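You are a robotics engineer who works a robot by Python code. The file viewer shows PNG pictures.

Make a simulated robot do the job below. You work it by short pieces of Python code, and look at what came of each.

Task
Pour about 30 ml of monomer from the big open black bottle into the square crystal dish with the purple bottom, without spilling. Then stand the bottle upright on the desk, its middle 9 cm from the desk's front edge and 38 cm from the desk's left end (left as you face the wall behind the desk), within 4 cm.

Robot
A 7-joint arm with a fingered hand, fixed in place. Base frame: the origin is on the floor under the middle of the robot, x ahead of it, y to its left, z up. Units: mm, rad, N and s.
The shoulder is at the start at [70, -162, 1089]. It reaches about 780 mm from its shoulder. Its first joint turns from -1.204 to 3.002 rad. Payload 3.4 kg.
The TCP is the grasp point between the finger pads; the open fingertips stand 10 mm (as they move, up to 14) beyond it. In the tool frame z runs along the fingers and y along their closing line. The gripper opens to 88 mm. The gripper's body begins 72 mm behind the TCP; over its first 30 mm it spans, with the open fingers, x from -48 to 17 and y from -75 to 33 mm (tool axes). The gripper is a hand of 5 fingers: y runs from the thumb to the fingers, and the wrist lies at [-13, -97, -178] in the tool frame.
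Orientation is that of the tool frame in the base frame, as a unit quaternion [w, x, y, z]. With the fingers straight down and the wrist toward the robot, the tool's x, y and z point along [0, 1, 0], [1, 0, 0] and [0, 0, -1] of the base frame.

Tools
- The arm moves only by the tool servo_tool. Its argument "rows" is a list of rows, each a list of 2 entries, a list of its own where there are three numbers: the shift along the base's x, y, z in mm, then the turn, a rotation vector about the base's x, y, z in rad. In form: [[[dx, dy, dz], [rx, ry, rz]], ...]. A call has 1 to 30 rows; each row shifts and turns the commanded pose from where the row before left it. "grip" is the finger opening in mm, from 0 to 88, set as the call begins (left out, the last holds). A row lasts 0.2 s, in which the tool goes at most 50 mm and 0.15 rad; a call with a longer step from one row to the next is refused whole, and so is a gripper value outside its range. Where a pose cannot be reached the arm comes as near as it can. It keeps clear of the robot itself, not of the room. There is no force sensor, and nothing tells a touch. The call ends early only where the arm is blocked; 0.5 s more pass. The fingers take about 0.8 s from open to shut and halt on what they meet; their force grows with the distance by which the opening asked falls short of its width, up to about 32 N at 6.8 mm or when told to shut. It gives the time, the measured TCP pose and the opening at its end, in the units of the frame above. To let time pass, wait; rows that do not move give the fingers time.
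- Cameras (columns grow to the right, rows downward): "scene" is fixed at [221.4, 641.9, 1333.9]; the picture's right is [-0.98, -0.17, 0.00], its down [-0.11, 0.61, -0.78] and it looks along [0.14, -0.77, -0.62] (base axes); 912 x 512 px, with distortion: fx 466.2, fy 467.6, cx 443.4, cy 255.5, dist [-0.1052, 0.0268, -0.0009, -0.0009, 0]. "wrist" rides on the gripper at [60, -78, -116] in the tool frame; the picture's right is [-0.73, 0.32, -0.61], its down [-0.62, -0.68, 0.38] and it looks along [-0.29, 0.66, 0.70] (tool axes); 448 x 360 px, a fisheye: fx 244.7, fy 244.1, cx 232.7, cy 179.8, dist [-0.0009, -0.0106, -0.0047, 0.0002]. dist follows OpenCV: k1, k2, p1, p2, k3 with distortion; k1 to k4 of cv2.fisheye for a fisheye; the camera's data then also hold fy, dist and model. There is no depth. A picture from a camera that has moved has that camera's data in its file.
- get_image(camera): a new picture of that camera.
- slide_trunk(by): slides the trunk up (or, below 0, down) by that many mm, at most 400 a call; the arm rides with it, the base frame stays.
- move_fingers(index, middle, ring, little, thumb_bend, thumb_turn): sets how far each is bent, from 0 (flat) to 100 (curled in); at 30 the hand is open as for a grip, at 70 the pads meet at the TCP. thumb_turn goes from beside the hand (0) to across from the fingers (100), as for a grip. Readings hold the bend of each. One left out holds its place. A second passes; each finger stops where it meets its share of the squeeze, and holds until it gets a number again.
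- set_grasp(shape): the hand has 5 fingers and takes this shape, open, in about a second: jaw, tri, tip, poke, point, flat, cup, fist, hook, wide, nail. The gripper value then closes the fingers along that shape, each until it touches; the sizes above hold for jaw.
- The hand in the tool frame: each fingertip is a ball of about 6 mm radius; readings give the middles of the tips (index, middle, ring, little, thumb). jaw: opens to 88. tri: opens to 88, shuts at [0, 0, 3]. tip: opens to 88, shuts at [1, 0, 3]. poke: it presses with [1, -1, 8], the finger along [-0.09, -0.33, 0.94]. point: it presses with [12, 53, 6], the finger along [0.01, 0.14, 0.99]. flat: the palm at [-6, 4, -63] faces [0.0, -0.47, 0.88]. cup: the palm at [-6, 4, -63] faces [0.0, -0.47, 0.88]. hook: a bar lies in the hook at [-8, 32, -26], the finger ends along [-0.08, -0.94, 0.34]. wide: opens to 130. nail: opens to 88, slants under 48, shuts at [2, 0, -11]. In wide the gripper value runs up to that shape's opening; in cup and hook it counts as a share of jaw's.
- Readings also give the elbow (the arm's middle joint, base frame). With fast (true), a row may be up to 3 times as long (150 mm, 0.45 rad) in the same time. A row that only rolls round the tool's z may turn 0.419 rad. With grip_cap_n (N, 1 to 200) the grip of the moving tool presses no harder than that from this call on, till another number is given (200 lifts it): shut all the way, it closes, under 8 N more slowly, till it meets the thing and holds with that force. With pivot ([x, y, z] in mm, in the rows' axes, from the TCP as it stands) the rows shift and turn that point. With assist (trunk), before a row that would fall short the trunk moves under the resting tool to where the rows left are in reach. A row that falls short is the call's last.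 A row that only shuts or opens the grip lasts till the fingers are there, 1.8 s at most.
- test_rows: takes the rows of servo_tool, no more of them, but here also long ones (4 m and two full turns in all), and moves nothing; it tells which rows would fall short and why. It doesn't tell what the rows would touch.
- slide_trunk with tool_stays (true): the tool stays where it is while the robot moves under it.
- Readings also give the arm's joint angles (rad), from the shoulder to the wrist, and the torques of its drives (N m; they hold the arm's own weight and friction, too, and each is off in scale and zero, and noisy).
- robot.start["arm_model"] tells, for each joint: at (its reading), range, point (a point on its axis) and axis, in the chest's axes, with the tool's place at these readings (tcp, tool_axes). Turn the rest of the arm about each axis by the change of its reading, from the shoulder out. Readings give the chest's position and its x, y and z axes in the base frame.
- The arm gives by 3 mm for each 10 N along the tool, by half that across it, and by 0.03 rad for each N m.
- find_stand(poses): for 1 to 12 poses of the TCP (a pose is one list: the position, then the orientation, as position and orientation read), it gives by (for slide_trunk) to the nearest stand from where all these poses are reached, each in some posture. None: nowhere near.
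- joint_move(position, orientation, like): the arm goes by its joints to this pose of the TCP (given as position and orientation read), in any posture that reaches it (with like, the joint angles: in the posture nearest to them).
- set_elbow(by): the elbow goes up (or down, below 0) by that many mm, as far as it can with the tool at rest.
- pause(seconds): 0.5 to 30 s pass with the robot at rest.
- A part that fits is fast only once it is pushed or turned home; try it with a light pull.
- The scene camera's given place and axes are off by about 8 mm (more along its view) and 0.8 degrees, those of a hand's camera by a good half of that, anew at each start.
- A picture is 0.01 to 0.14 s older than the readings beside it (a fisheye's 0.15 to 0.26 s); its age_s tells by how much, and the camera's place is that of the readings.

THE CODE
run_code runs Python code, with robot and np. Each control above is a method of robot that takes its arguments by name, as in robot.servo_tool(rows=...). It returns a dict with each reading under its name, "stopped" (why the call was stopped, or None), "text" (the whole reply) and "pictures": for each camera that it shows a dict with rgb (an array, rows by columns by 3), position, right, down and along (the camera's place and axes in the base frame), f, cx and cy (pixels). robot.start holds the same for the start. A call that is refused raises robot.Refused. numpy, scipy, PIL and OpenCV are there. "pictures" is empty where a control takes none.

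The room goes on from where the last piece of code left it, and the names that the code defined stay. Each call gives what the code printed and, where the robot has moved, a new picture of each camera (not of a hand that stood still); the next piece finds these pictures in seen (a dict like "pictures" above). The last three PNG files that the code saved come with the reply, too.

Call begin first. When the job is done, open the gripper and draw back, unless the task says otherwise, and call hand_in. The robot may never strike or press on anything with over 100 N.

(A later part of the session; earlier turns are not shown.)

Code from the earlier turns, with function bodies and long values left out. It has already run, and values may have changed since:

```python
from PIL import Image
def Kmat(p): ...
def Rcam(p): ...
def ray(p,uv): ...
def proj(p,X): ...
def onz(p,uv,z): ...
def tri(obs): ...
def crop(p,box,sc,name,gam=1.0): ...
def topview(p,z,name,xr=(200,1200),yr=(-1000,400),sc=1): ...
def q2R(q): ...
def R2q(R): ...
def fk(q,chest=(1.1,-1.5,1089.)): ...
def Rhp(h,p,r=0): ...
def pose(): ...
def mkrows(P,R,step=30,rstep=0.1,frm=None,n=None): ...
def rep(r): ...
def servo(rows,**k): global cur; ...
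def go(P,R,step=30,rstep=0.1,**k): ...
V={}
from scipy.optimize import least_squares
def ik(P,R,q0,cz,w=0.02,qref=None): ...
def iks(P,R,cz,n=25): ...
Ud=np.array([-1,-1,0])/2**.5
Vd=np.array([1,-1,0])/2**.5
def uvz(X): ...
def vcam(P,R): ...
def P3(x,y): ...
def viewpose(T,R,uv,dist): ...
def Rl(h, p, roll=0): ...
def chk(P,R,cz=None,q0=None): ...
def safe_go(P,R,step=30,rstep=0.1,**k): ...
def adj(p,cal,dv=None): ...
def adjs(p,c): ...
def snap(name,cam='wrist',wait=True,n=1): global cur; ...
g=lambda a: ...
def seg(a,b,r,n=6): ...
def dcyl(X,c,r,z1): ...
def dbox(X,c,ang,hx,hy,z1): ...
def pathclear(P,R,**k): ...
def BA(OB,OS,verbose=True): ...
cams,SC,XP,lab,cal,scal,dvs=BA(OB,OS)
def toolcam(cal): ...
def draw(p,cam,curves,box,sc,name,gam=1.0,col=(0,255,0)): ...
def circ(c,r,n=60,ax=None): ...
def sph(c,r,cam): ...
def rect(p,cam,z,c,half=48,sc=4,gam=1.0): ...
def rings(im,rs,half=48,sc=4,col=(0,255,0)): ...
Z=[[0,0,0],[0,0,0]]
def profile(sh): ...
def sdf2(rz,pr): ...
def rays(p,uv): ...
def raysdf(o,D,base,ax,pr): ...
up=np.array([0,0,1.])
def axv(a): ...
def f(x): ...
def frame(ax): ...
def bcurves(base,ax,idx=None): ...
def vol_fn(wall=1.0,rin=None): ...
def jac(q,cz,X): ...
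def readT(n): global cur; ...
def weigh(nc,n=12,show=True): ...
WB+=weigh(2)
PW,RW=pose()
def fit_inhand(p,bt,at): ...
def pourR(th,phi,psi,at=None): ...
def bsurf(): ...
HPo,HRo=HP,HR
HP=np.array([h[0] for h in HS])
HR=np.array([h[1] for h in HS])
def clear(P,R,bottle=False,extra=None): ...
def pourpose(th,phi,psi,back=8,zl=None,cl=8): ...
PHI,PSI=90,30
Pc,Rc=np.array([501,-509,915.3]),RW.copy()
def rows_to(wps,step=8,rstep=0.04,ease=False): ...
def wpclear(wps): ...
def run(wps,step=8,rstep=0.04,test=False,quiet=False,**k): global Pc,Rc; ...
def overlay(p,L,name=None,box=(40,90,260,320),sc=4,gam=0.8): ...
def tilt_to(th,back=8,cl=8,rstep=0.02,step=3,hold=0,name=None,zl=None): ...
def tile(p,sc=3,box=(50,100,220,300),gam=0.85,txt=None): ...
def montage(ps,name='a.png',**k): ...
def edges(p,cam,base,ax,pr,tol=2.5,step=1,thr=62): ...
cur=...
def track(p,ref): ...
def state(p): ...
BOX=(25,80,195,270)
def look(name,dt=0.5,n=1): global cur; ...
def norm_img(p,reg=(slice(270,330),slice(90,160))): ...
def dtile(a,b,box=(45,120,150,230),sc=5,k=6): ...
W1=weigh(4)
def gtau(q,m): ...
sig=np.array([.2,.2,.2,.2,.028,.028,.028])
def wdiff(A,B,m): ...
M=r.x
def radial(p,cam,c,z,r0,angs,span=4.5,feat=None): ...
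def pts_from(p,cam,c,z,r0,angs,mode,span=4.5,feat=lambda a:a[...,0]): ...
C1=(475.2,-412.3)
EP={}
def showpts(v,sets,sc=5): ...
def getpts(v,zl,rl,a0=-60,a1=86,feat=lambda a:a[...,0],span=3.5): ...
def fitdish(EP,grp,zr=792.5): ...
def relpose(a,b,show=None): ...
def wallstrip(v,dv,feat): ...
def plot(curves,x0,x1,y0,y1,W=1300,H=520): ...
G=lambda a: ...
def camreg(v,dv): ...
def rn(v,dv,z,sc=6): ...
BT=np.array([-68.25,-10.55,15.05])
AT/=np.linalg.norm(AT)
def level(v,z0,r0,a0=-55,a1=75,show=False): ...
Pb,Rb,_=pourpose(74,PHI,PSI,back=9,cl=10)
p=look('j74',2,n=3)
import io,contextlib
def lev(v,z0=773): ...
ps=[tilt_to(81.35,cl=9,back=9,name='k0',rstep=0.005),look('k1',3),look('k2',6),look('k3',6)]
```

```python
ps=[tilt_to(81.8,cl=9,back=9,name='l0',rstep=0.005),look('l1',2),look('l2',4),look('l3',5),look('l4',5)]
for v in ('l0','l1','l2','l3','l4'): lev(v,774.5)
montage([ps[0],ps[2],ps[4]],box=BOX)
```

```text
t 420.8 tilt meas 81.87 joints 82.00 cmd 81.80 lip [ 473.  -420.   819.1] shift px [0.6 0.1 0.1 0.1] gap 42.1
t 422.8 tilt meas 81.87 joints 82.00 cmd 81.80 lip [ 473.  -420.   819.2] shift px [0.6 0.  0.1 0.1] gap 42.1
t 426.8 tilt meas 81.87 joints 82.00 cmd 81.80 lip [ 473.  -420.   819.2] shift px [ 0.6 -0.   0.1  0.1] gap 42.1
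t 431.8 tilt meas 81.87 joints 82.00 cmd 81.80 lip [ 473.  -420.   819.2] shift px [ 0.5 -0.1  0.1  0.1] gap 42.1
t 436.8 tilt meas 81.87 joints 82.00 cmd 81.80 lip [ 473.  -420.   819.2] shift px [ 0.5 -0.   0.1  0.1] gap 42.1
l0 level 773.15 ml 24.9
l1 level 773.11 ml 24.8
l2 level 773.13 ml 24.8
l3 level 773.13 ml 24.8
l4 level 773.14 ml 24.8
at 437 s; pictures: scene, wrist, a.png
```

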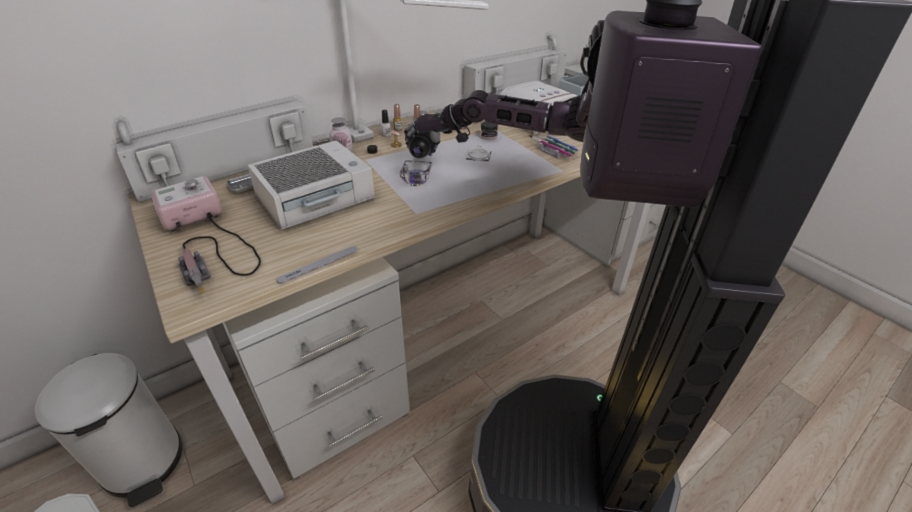

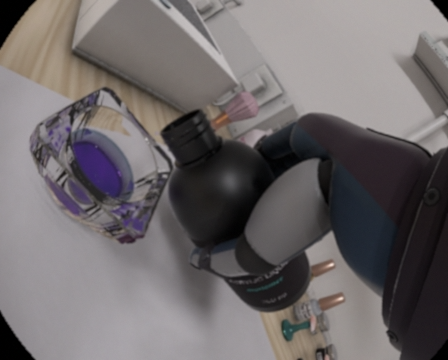

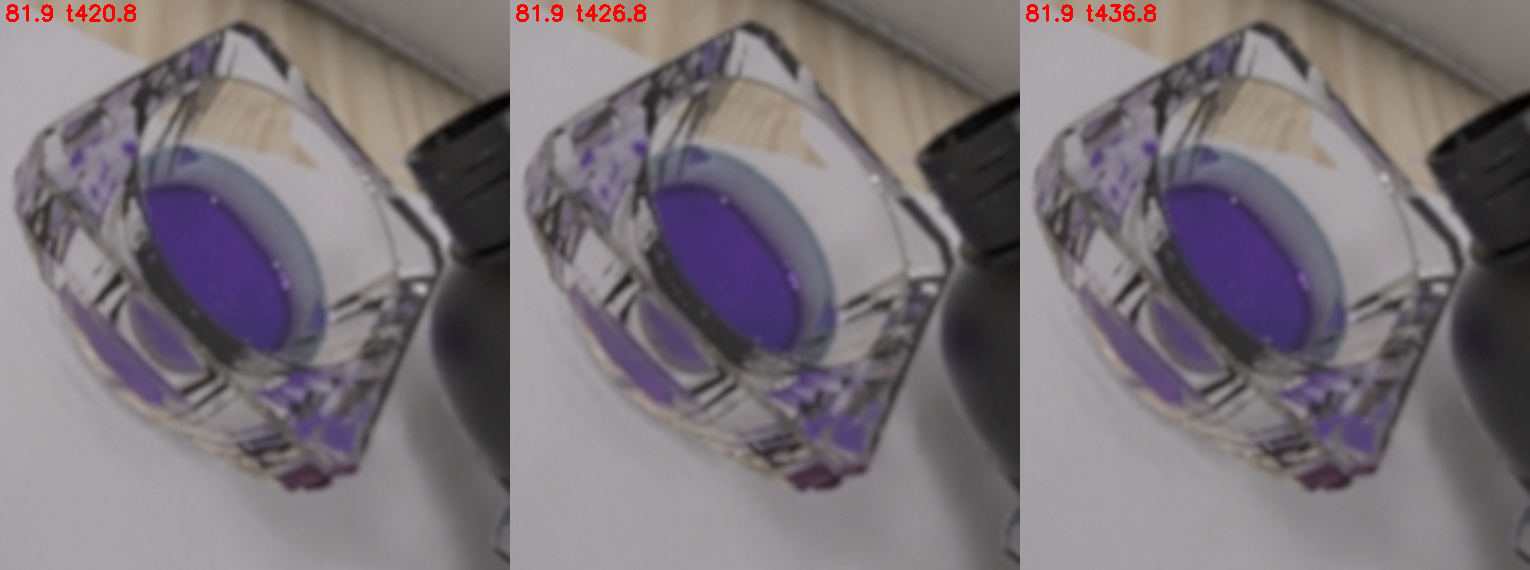

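```python
ps=[tilt_to(82.3,cl=9,back=9,name='m0',rstep=0.006),look('m1',2),look('m2',4),look('m3',5),look('m4',5)]
for v in ('m0','m1','m2','m3','m4'): lev(v,774.5)
montage([ps[0],ps[2],ps[4]],box=BOX)
```

```text
t 438.3 tilt meas 82.22 joints 82.34 cmd 82.30 lip [ 473.  -420.2  818.6] shift px [ 0.6 -0.   0.1  0.1] gap 42.1
t 441.2 tilt meas 82.22 joints 82.33 cmd 82.30 lip [ 473.  -420.2  818.7] shift px [ 0.6 -0.1  0.1  0.1] gap 42.1
t 445.3 tilt meas 82.22 joints 82.33 cmd 82.30 lip [ 473.  -420.2  818.7] shift px [0.7 0.  0.1 0.1] gap 42.1
t 450.3 tilt meas 82.22 joints 82.33 cmd 82.30 lip [ 473.  -420.2  818.7] shift px [0.7 0.1 0.1 0.1] gap 42.1
t 455.3 tilt meas 82.22 joints 82.34 cmd 82.30 lip [ 473.  -420.2  818.7] shift px [ 0.6 -0.1  0.1  0.1] gap 42.1
m0 level 775.84 ml 31.2
m1 level 776.55 ml 32.9
m2 level 774.67 ml 28.4
m3 level 774.68 ml 28.5
m4 level 774.65 ml 28.4
at 455 s; pictures: scene, wrist, a.png
```

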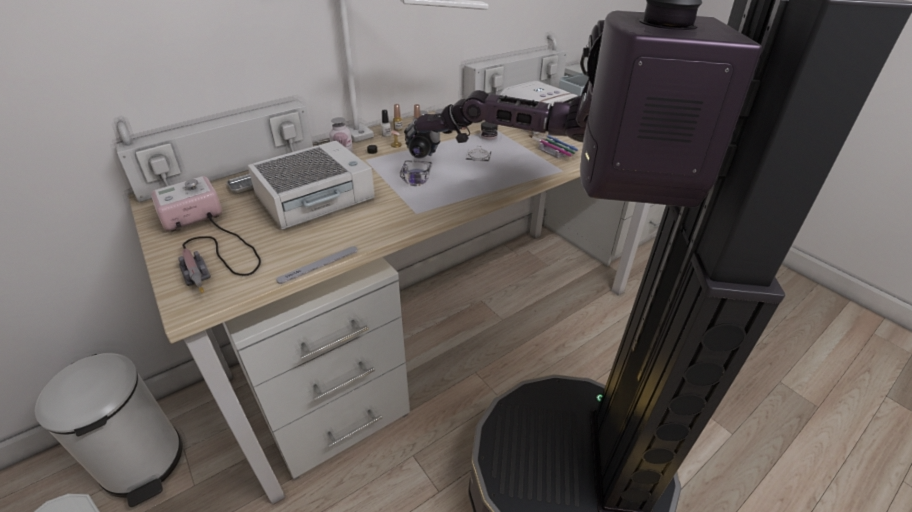

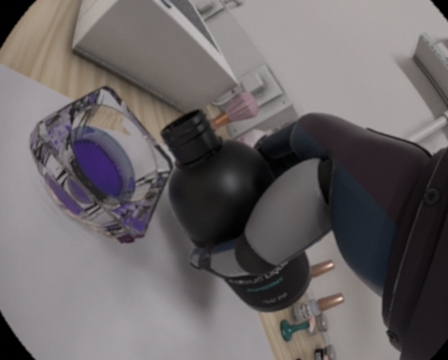

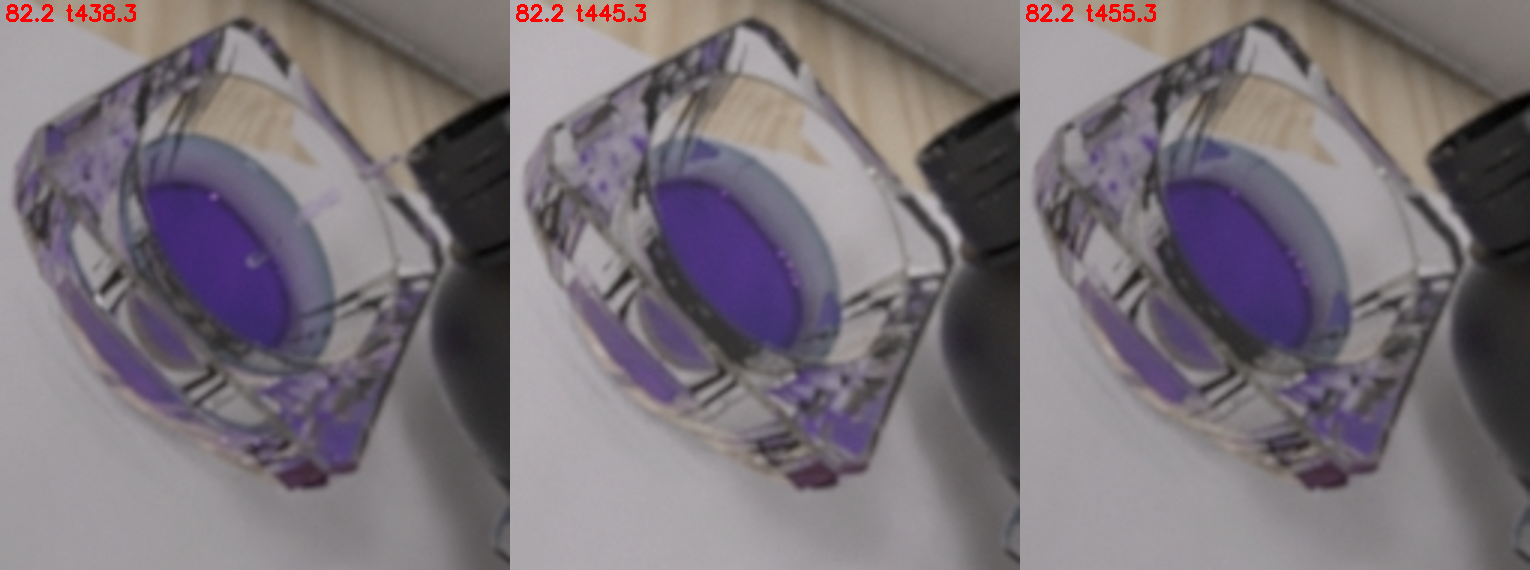

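```python
ps=[tilt_to(82.55,cl=9,back=9,name='n0',rstep=0.006),look('n1',3),look('n2',5),look('n3',4)]
for v in ('n0','n1','n2','n3'): lev(v,775.5)
montage([ps[0],ps[1],ps[3]],box=BOX)
```

```text
t 456.7 tilt meas 82.45 joints 82.70 cmd 82.55 lip [ 473.1 -420.3  818.3] shift px [0.7 0.1 0.1 0.1] gap 42.1
t 460.5 tilt meas 82.45 joints 82.70 cmd 82.55 lip [ 473.1 -420.3  818.4] shift px [ 0.7 -0.   0.1  0.1] gap 42.1
t 465.8 tilt meas 82.45 joints 82.70 cmd 82.55 lip [ 473.1 -420.3  818.4] shift px [ 0.6 -0.   0.1  0.1] gap 42.1
t 469.8 tilt meas 82.45 joints 82.70 cmd 82.55 lip [ 473.1 -420.3  818.4] shift px [0.7 0.1 0.1 0.1] gap 42.1
n0 level 777.78 ml 35.9
n1 level 773.67 ml 26.1
n2 level 777.81 ml 36.0
n3 level 777.82 ml 36.0
at 470 s; pictures: scene, wrist, a.png
```

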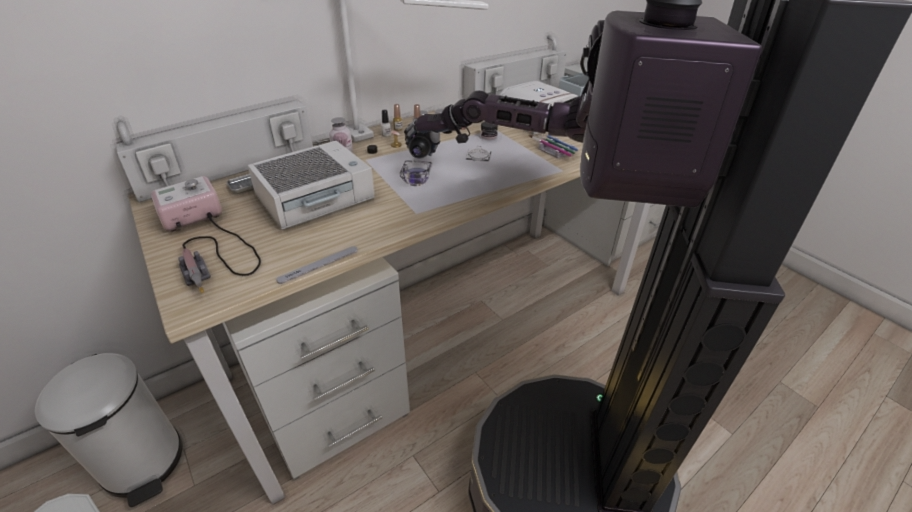

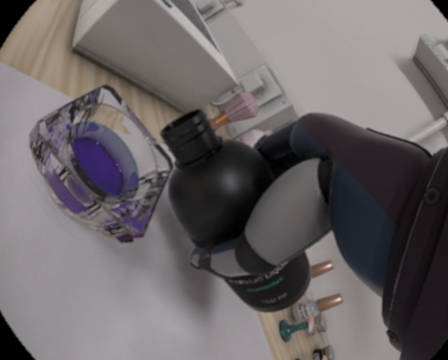

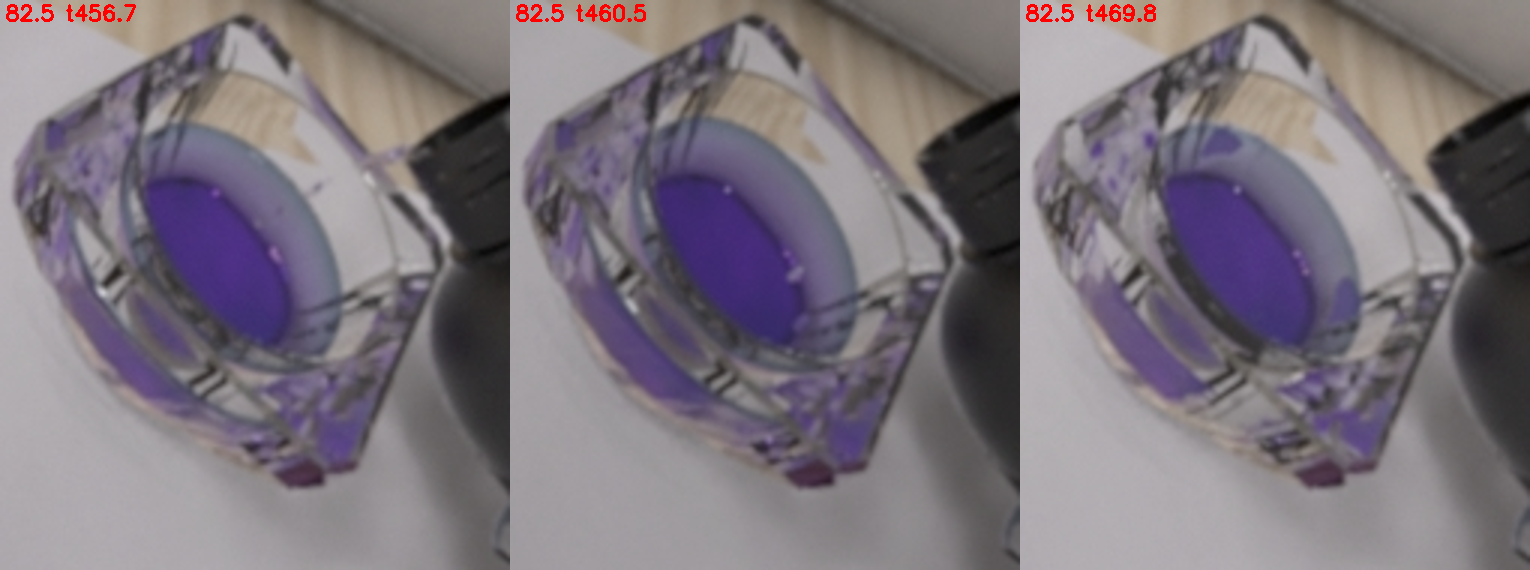

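```python
ps=[]
for t,zl,bk in ((74,None,9),(66,None,9),(58,None,9),(45,876,8),(32,912,18)):
    P,R,Lw=pourpose(t,PHI,PSI,back=bk,cl=10,zl=zl);run([(P,R)],4,0.025,quiet=True);ps.append(look('o%d'%t,1.2,n=3));lev('o%d'%t,777.5)
montage(ps[1:4],box=(25,90,205,310))
crop(V['o32'],(0,0,448,360),3,'b.png',0.8)
```

```text
t 472.9 tilt meas 74.09 joints 74.31 cmd 74.00 lip [ 473.7 -418.9  828.3] shift px [ 1.  -0.3  0.   0.1] gap 42.1
o74 level 777.84 ml 36.0
t 475.8 tilt meas 66.01 joints 66.22 cmd 66.00 lip [ 472.5 -419.2  835.6] shift px [ 1.1 -0.4  0.   0.1] gap 42.1
o66 level 777.67 ml 35.6
t 478.5 tilt meas 58.26 joints 58.40 cmd 58.00 lip [ 472.3 -419.6  844.9] shift px [ 1.3 -0.4 -0.   0.1] gap 42.1
o58 level 777.57 ml 35.4
t 482.1 tilt meas 45.03 joints 45.29 cmd 45.00 lip [ 473.5 -416.5  875. ] shift px [ 1.6 -0.1  0.   0.1] gap 42.2
o45 level 777.33 ml 34.8
t 485.5 tilt meas 32.05 joints 32.19 cmd 32.00 lip [ 473.4 -427.1  910.2] shift px [1.7 0.  0.1 0.2] gap 42.2
o32 level 776.78 ml 33.5
at 486 s; pictures: scene, wrist, a.png, b.png
```

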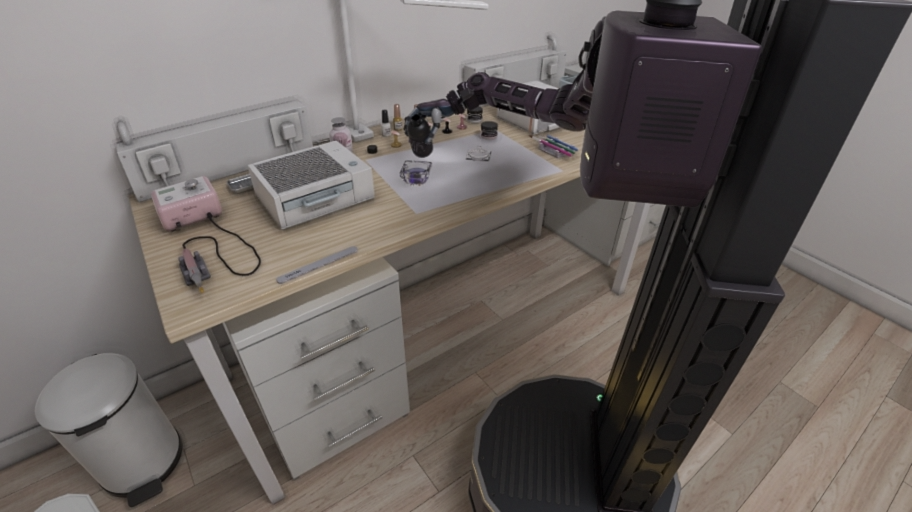

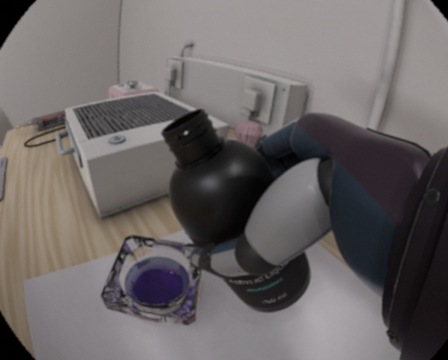

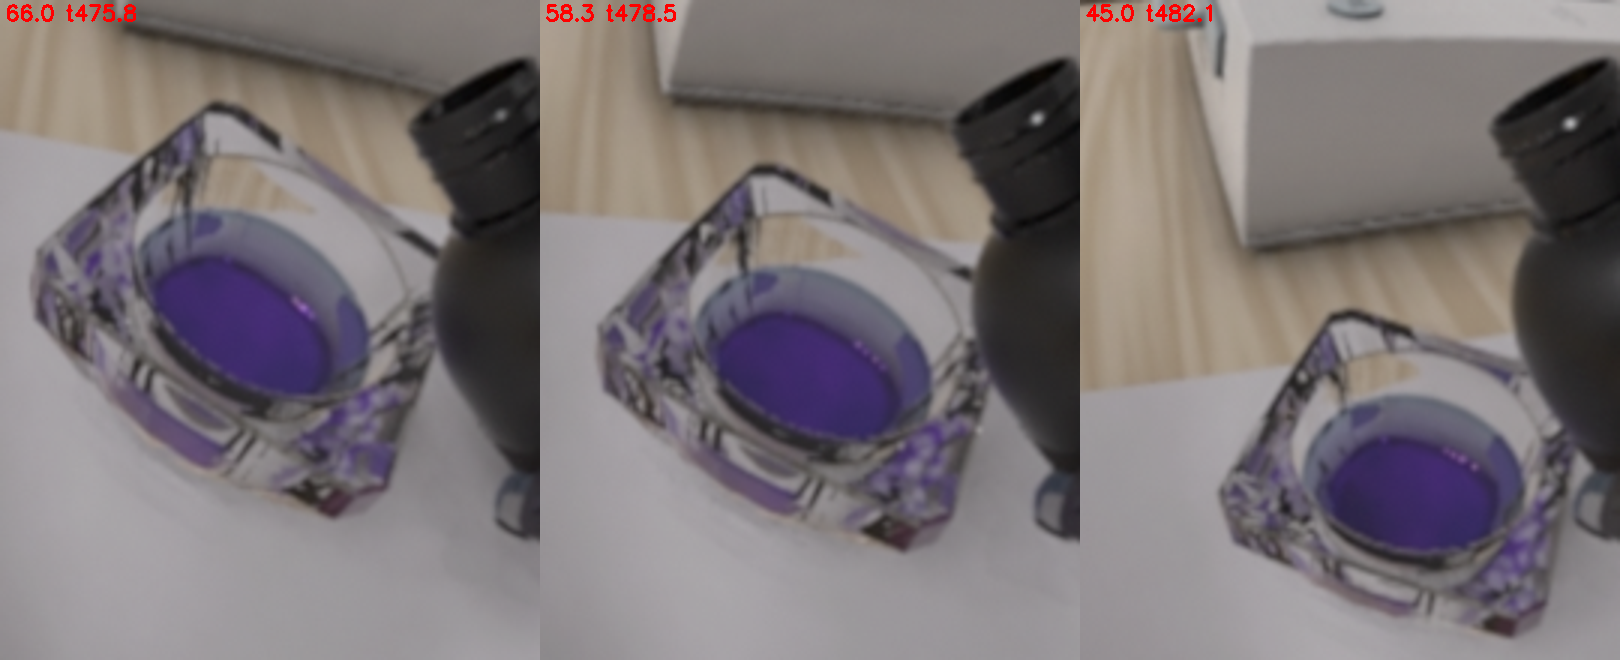

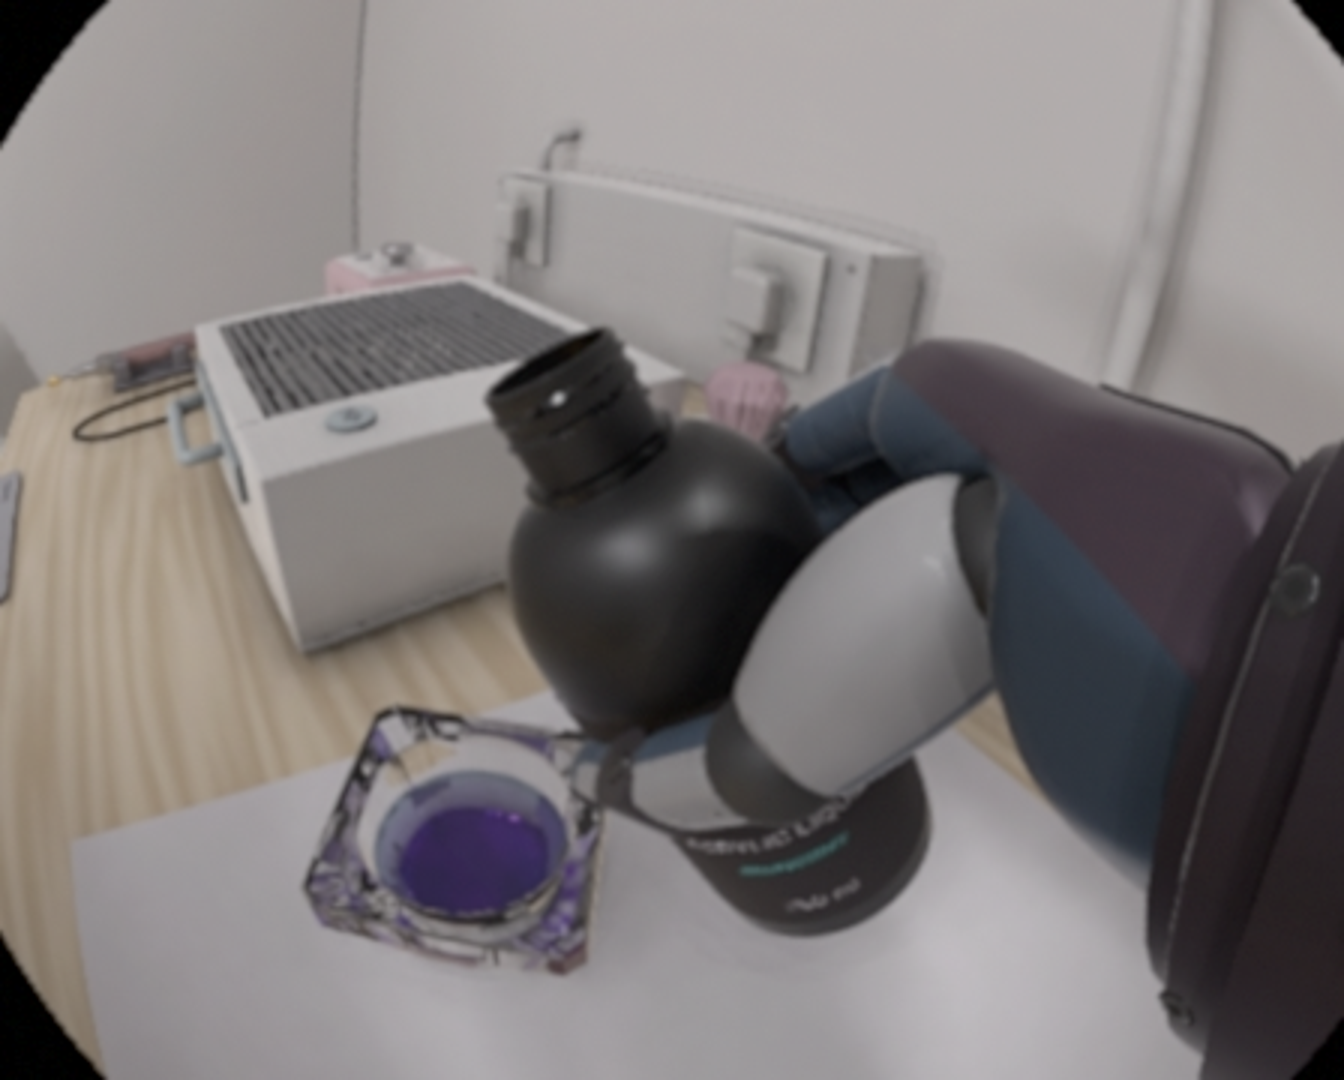

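```python
for v,a0,a1 in (('o74',-60,85),('o66',-65,95),('o58',-70,100),('o45',-80,125),('o32',-100,140)): EP[v]=getpts(v,777.7,27.6,a0,a1)
g2={'c72':0,'c60':0,'c45':0,'c32':0,'o74':1,'o66':1,'o58':1,'o45':1,'o32':1}
for v,a0,a1 in (('c72',-60,86),('c60',-70,100),('c45',-75,125),('c32',-90,135)): EP[v]=getpts(v,771,26.5,a0,a1)
import inspect
def fitdish2(EP,grp,init,zr=792.5):
    vs=list(grp);ng=max(grp.values())+1;cm={v:adj(V[v],cal) for v in vs};Dd={v:[rays(cm[v],S) for S in EP[v]] for v in vs}
    def rr(o,D,z,c,r0):
        t=(z-o[2])/D[:,2];X=o+D*t[:,None];return (np.hypot(X[:,0]-c[0],X[:,1]-c[1])-r0)*160/t
    rob=lambda e:np.sign(e)*np.sqrt(np.log1p(e*e))
    def f(x):
        c=x[:2];r1,r2=x[3:5];r=[(r1-r2)/0.3,(x[2]-zr)/0.01]
        for i,v in enumerate(vs):
            dv=x[5+2*ng+3*i:8+2*ng+3*i];o=cm[v]['position']+dv;zl,rl=x[5+2*grp[v]:7+2*grp[v]];l,fa,ne=Dd[v]
            r+=list(rob(rr(o,l,zl,c,rl)/0.25))+list(rob(rr(o,fa,zr,c,r1)/0.4))+list(rob(rr(o,ne,zr,c,r2)/0.4))+list(dv/1.0)
        return np.array(r)
    r=least_squares(f,np.r_[C1,zr,29.9,29.9,np.ravel(init),np.zeros(3*len(vs))]);print(r.x[:5],r.x[5:5+2*ng]);return r.x
x=fitdish2(EP,g2,[[770.7,26.6],[777.7,27.6]])
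wps=[pourpose(15,PHI,PSI,back=45,zl=965)[:2],(np.array([501,-509,915.3]),RW)];print(wpclear(wps));run(wps,7,0.035,test=True)
W2=weigh(5,show=False);print(np.mean([q for _,_,q in W2],0));wdiff(WB,W2,M);wdiff(W1,W2,M)
p=snap('w19',n=2);print(fit_inhand(p,BT,AT),cur['finger_gap'],cur['fingertips'])
```

```text
[ 475.053 -412.884  792.5     29.994   29.856] [770.846  26.638 777.797  27.824]
{'desk': 41.0, 'dish': 29.2, 'coll': 137.9, 'cap': 144.6, 'stand': 114.7, 'stand2': 115.3, 'stand3': 134.4, 'lid': 91.8, 'brush': 142.3}
t 491.9 stop None pos [500.0, -505.7, 913.7] gap 41.7 q [-0.113, 0.838, 0.41, 1.36, 1.785, -0.469, 0.386] elbow [74.5, -397.6, 956.6] chest 1156.9
  meas-cmd [-1.   3.3 -1.6] [-0.169 -0.223  0.115]
[-0.126  0.852  0.414  1.378  1.77  -0.463  0.421]
per joint g [-38.7 -32.8 -60.3 -21.6 -28.2 -29.2  -0. ] sd [ 6.3  7.7  8.1  8.8  3.5  3.4 12.3]
grams -30.9 +- 2.0
per joint g [-28.   -9.3 -35.1  -8.5 -12.6 -10.2  -5.4] sd [ 6.6  8.2  8.3  9.6  3.8  3.8 13.1]
grams -14.4 +- 2.2
(array([-68.168, -10.507,  15.884]), array([ 0.924,  0.077, -0.375]), 135, np.float64(0.1025814654360886)) 41.8 [[4.9, 25.9, 2.9], [-9.3, 26.1, 3.5], [-22.7, 28.2, 0.3], [-35.5, 24.0, -10.3], [2.1, -30.3, 1.9]]
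at 575 s; pictures: scene, wrist
```

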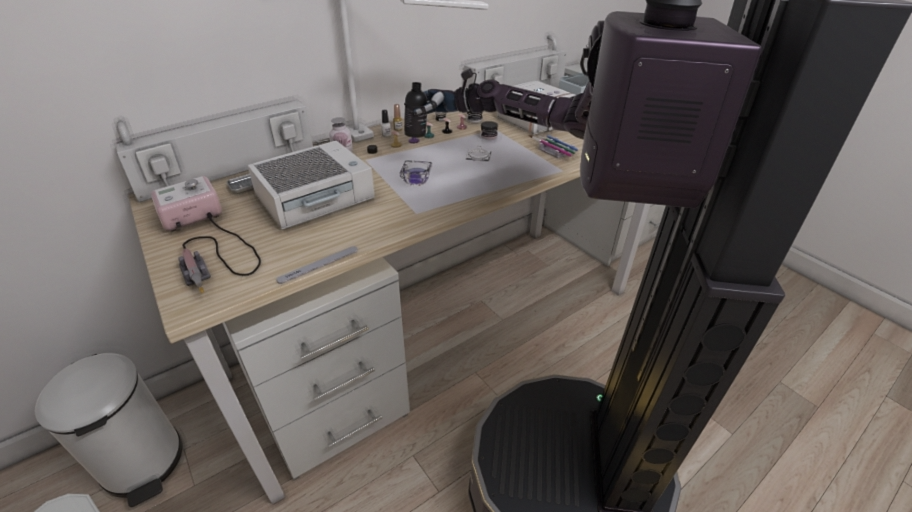

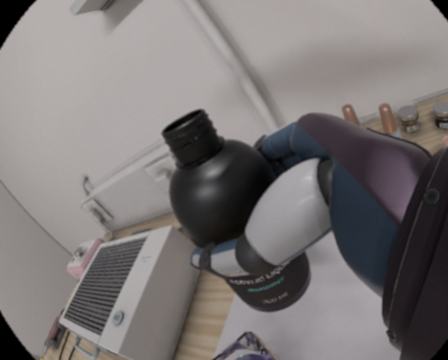

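```python
BT,AT,_,_=fit_inhand(V['w19'],BT,AT)
C0=np.array([795,190,750.])
for nm,o in dict(hL=[('w4',(336,688)),('w5',(24,938)),('w3',(277,525)),('w1',(483,788))],hR=[('w4',(476,698)),('w5',(146,915)),('w3',(385,604)),('w1',(598,735))]).items():
    X,e=tri([(cams[v],P3(*u)) for v,u in o]);print(nm,X.round(),uvz(X).round(),e)
for n in ('fileR','collFRb','collFLb','paperFL'): print(n,uvz(XP[n]).round())
def placeR(hz):
    zt=np.array([0,0,1.]);f=zt-(zt@AT)*AT;f/=np.linalg.norm(f);h=np.radians(hz);fw=np.array([np.cos(h),np.sin(h),0])
    return np.array([up,fw,np.cross(up,fw)]).T@np.array([AT,f,np.cross(AT,f)])
TG=C0+380*Ud+90*Vd;print(TG)
for hz in (0,10,20,30,40):
    R=placeR(hz);P=TG-R@BT;X=P+HPo@R.T;uv_=np.array([uvz(x) for x in X]);m=uv_[:,2]-HRo<90
    print(hz,'max v open hand',(uv_[m,1]+HRo[m]).max().round(),'min z',(uv_[:,2]-HRo).min().round())
    for cz in (1160,1080): chk(P,R,cz,np.array([0,.1,0,2.1,0.,-1,1.3]))
```

```text
hL [ 665. -170.  810.] [346. 162.  60.] [1.932 2.327 4.81  5.086]
hR [ 612. -222.  808.] [421. 162.  58.] [2.966 3.476 0.756 3.525]
fileR [391.  24.   2.]
collFRb [521. 187.   3.]
collFLb [285. 185.   5.]
paperFL [568.  69.   0.]
[ 589.939 -142.34   750.   ]
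0 max v open hand 148.0 min z 38.0
P [ 601. -147.  820.] q [ 0.28 -0.05 -0.34  1.39 -1.17 -1.06  2.58] e 0.0 elbow [ 181. -138.  871.] wrist [429. -52. 867.] cam [513. -64. 913.]
P [ 601. -147.  820.] q [ 0.29 -0.15 -0.22  1.64 -1.1  -1.09  2.23] e 0.0 elbow [ 183. -111.  796.] wrist [429. -52. 867.] cam [513. -64. 913.]
10 max v open hand 152.0 min z 38.0
P [ 602. -145.  820.] q [ 0.19 -0.09 -0.17  1.48 -1.11 -0.77  2.37] e 0.0 elbow [ 157. -130.  864.] wrist [415. -81. 867.] cam [500. -78. 913.]
P [ 602. -145.  820.] q [ 0.22 -0.23 -0.05  1.74 -0.93 -0.81  1.93] e 0.0 elbow [163. -89. 793.] wrist [415. -81. 867.] cam [500. -78. 913.]
20 max v open hand 154.0 min z 38.0
P [ 602. -143.  820.] q [ 0.2  -0.4   0.32  1.54 -0.55 -0.3   1.38] e 0.0 elbow [153. -50. 883.] wrist [ 407. -112.  867.] cam [491. -95. 913.]
P [ 602. -143.  820.] q [ 0.2  -0.25  0.07  1.79 -0.57 -0.68  1.54] e 0.0 elbow [157. -87. 792.] wrist [ 407. -112.  867.] cam [491. -95. 913.]
30 max v open hand 155.0 min z 38.0
P [ 602. -141.  820.] q [ 0.15 -0.15  0.12  1.57 -0.24 -0.39  1.35] e 0.0 elbow [ 143. -119.  862.] wrist [ 405. -144.  867.] cam [ 484. -113.  913.]
P [ 602. -141.  820.] q [ 0.19 -0.1   0.03  1.82 -0.24 -0.69  1.39] e 0.0 elbow [ 156. -133.  784.] wrist [ 405. -144.  867.] cam [ 484. -113.  913.]
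40 max v open hand 159.0 min z 38.0
P [ 602. -139.  820.] q [ 0.15  0.08 -0.04  1.56  0.05 -0.39  1.31] e 0.0 elbow [ 146. -186.  860.] wrist [ 408. -177.  867.] cam [ 480. -132.  913.]
P [ 602. -139.  820.] q [ 0.2   0.08 -0.03  1.81  0.06 -0.69  1.3 ] e 0.0 elbow [ 159. -187.  784.] wrist [ 408. -177.  867.] cam [ 480. -132.  913.]
at 575 s; pictures: none, as the robot has not moved
```

```python
_clear=clear
hC=C0+383*Ud+174*Vd;fC=C0+300*Ud+24*Vd
def clear(P,R,bottle=False,extra=None):
    o=_clear(P,R,bottle,extra);X=np.array(P)+HP@R.T;r=HR
    if extra is not None: X=np.r_[X,np.array(P)+extra[0]@R.T];r=np.r_[r,extra[1]]
    o['handle']=round(float((dbox(X,hC,np.radians(45),46,17,816)-r).min()),1);o['file']=round(float((dbox(X,fC,np.radians(45),92,11,754)-r).min()),1);return o
TG=C0+380*Ud+85*Vd;RP=placeR(10);PP=TG-RP@BT
wps=[(np.array([480,-470,935.]),placeR(32)),(np.array([480,-300,935.]),placeR(22)),(np.array([560,-170,925.]),placeR(14)),(PP+[0,0,70],RP)]
print(wpclear(wps),clear(PP,RP,extra=bsurf()))
if run(wps,10,0.04,test=True):
    p=snap('q0',n=2);cam=adj(p,cal)
    cs=[np.array([C0+u*Ud for u in np.arange(0,700,10)]),np.array([C0+v*Vd for v in np.arange(0,500,10)]),circ(TG,28.4),np.array([C0+u*Ud+162*Vd+[0,0,59] for u in np.arange(346,422,5)])]
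    draw(p,cam,cs,(0,0,448,360),3,'a.png',0.8)
```

```text
{'desk': 70.0, 'dish': 63.0, 'coll': 58.4, 'cap': 147.5, 'stand': 114.7, 'stand2': 115.3, 'stand3': 134.4, 'lid': 109.8, 'brush': 147.8, 'handle': 44.8, 'file': 71.4} {'desk': 0.0, 'dish': 170.9, 'coll': 49.4, 'cap': 360.8, 'stand': 409.8, 'stand2': 441.5, 'stand3': 483.4, 'lid': 381.7, 'brush': 293.8, 'handle': 27.1, 'file': 21.8}
t 584.8 stop None pos [598.1, -138.6, 889.8] gap 42.1 q [0.283, 0.105, -0.422, 1.724, -0.846, -1.124, 2.271] elbow [180.7, -182.4, 870.1] chest 1158.4
  meas-cmd [-0.079  2.974  0.063] [-0.258  0.139  0.276]
at 585 s; pictures: scene, wrist, a.png
```

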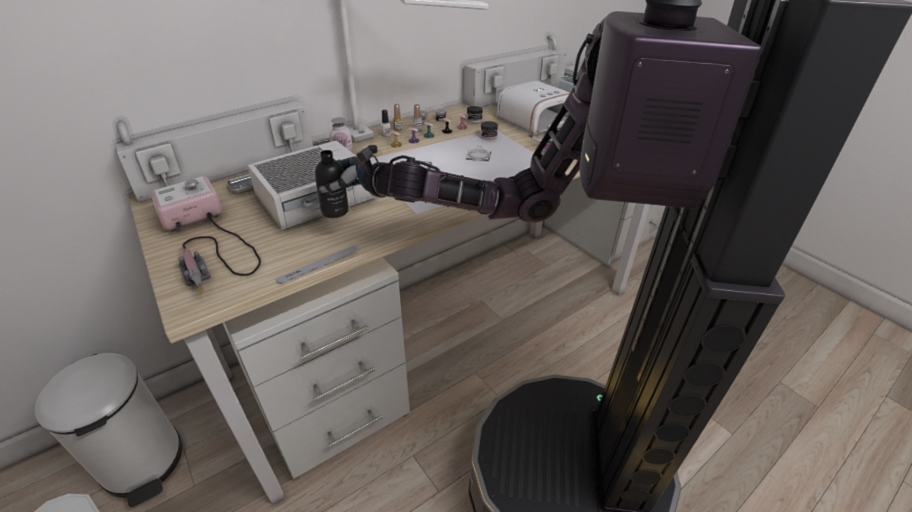

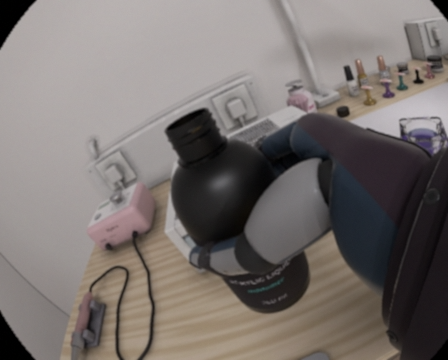

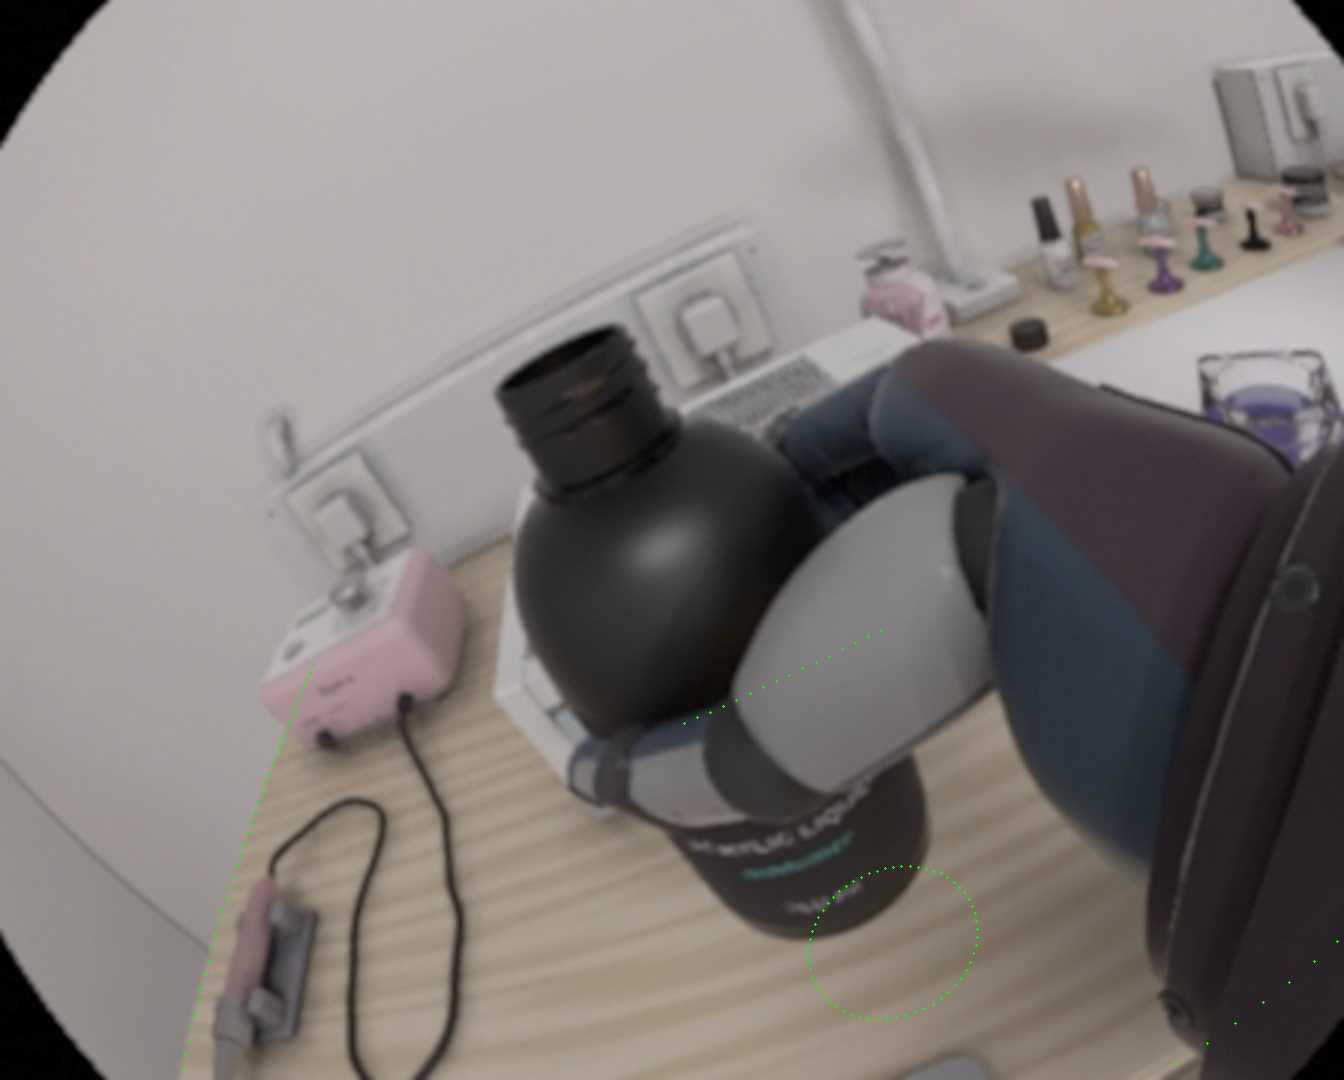

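```python
BT,AT,n,e=fit_inhand(V['q0'],BT,AT);print(BT,AT,n,e)
Pc=Pc+np.array([-0.4,2.8,-0.4])
TG=C0+380*Ud+87*Vd;RP=placeR(10);PP=TG-RP@BT
run([(PP+[0,0,25],RP)],7,0.03,test=True);run([(PP+[0,0,5],RP)],3,0.03)
def tq(n=4):
    T_,Q=readT(n);q=Q.mean(0);d=T_.mean(0)-gtau(q,M);return d,gtau(q,[0,0,0,1/9.81,0])
d0,g=tq(6)
for dz in (3,1.5,0,-1,-2,-3):
    run([(PP+[0,0,dz],RP)],1,0.03,quiet=True);d,g=tq();F=-((d-d0)*g/sig**2).sum()/(g*g/sig**2).sum();print(dz,cur['position'],'support N',F.round(2))
    if F>1.3: break
p=snap('q1',n=2);print(fit_inhand(p,BT,AT),track(p,V['q0']))
crop(robot.get_image(camera='scene')['pictures']['scene'],(270,140,430,290),6,'a.png',0.8)
```

```text
[-67.872 -11.873  16.311] [ 0.916  0.091 -0.391] 305 0.1309714809130009
t 587.2 stop None pos [601.8, -141.7, 843.4] gap 42.1 q [0.288, 0.15, -0.489, 1.581, -0.892, -1.082, 2.435] elbow [180.3, -193.8, 870.3] chest 1158.4
  meas-cmd [ 1.393  1.457 -1.217] [-0.251  0.137 -0.009]
t 589.1 stop None pos [602.4, -141.9, 823.4] gap 41.6 q [0.278, 0.14, -0.49, 1.51, -0.939, -1.038, 2.506] elbow [179.5, -192.9, 869.6] chest 1158.4
  meas-cmd [ 1.993  1.257 -1.217] [-0.251  0.137 -0.009]
3 [602.4, -142.5, 821.3] support N 0.15
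1.5 [601.2, -142.1, 819.9] support N -0.0
0 [600.1, -141.9, 820.0] support N 3.1
(array([-67.706, -11.707,  16.556]), array([ 0.914,  0.095, -0.394]), 206, np.float64(0.11377577006677342)) [ 0.6 -0.3 -0.1 -0.3]
at 601 s; pictures: scene, wrist, a.png
```

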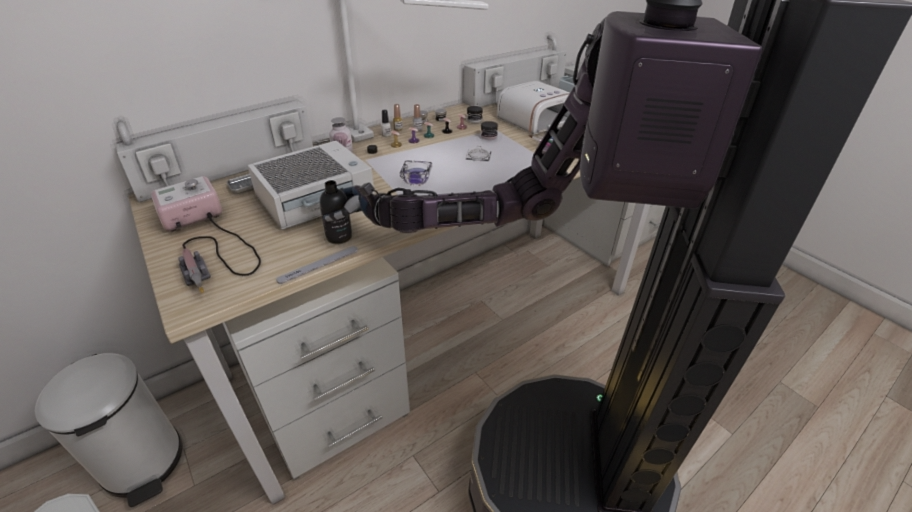

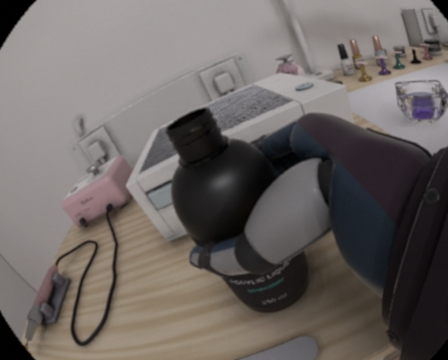

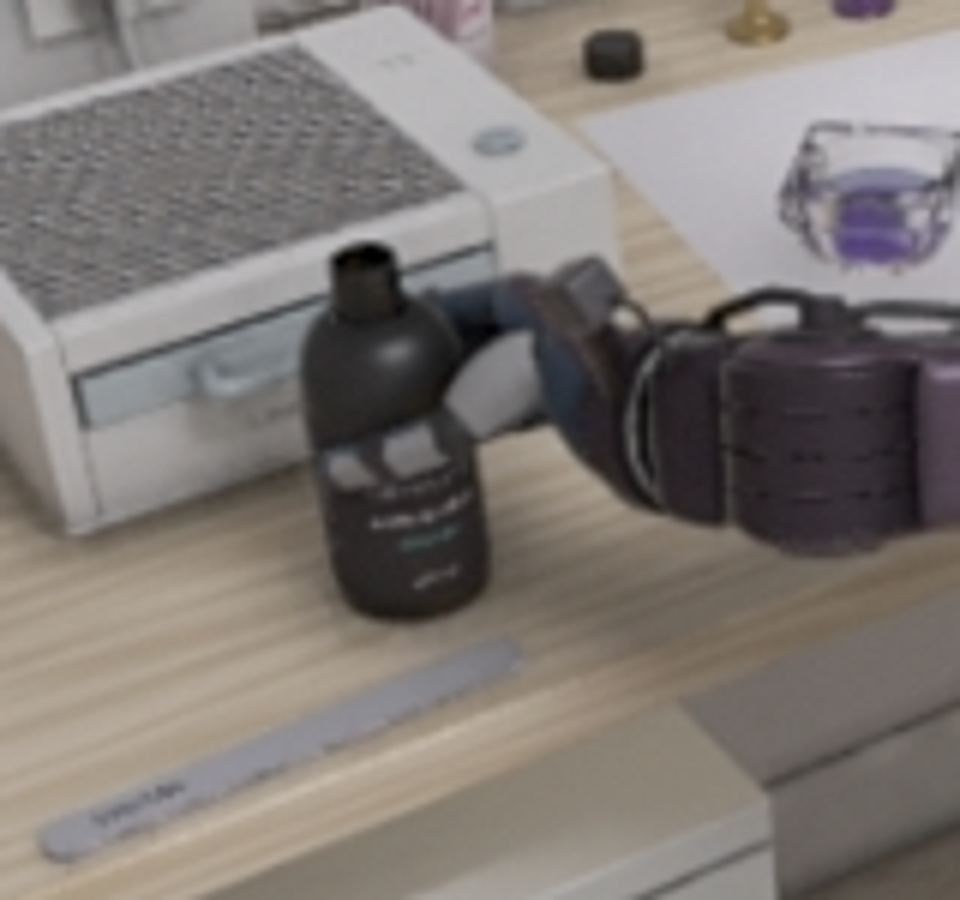

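```python
servo([Z]*4,grip=0,grip_cap_n=5);print(cur['finger_gap'])
servo([Z]*5,grip=64);print(cur['finger_gap'],cur['fingertips'])
yh=RP[:,1]*[1,1,0];yh/=np.linalg.norm(yh)
run([(Pc-yh*3,Rc)],1.5,0.03,quiet=True)
servo([Z]*4,grip=80);run([(Pc-yh*2,Rc)],1.5,0.03);print(cur['finger_gap'],cur['fingertips'])
p=snap('q2',n=2);bt,at,n,e=fit_inhand(p,BT+np.array([0,5,0]),AT);print(bt,at,n,e,'world',p['tcp']+p['R']@bt,p['R']@at,'at thumb level',bt-at*bt[0]/at[0])
crop(robot.get_image(camera='scene')['pictures']['scene'],(270,140,430,290),6,'a.png',0.8)
```

```text
43.8
64.6 [[4.4, 38.6, 4.3], [-9.1, 37.5, 3.9], [-23.0, 38.2, -0.6], [-36.3, 38.4, -12.0], [-0.5, -38.6, 2.5]]
t 606.5 stop None pos [599.5, -137.4, 818.4] gap 81.3 q [0.276, 0.127, -0.496, 1.492, -0.96, -1.035, 2.524] elbow [176.9, -188.1, 867.0] chest 1158.8
  meas-cmd [ 0.153  0.871 -1.217] [-0.251  0.137 -0.009]
81.3 [[5.0, 46.6, 2.5], [-10.2, 45.9, 4.4], [-23.3, 46.3, -0.8], [-36.2, 44.8, -14.9], [0.7, -47.6, 2.2]]
[-67.459  -7.386  15.929] [ 0.915  0.094 -0.393] 178 0.11926686479021034 world [ 587.499 -139.021  749.756] [0.001 0.001 1.   ] at thumb level [  0.     -0.421 -13.079]
at 607 s; pictures: scene, wrist, a.png
```

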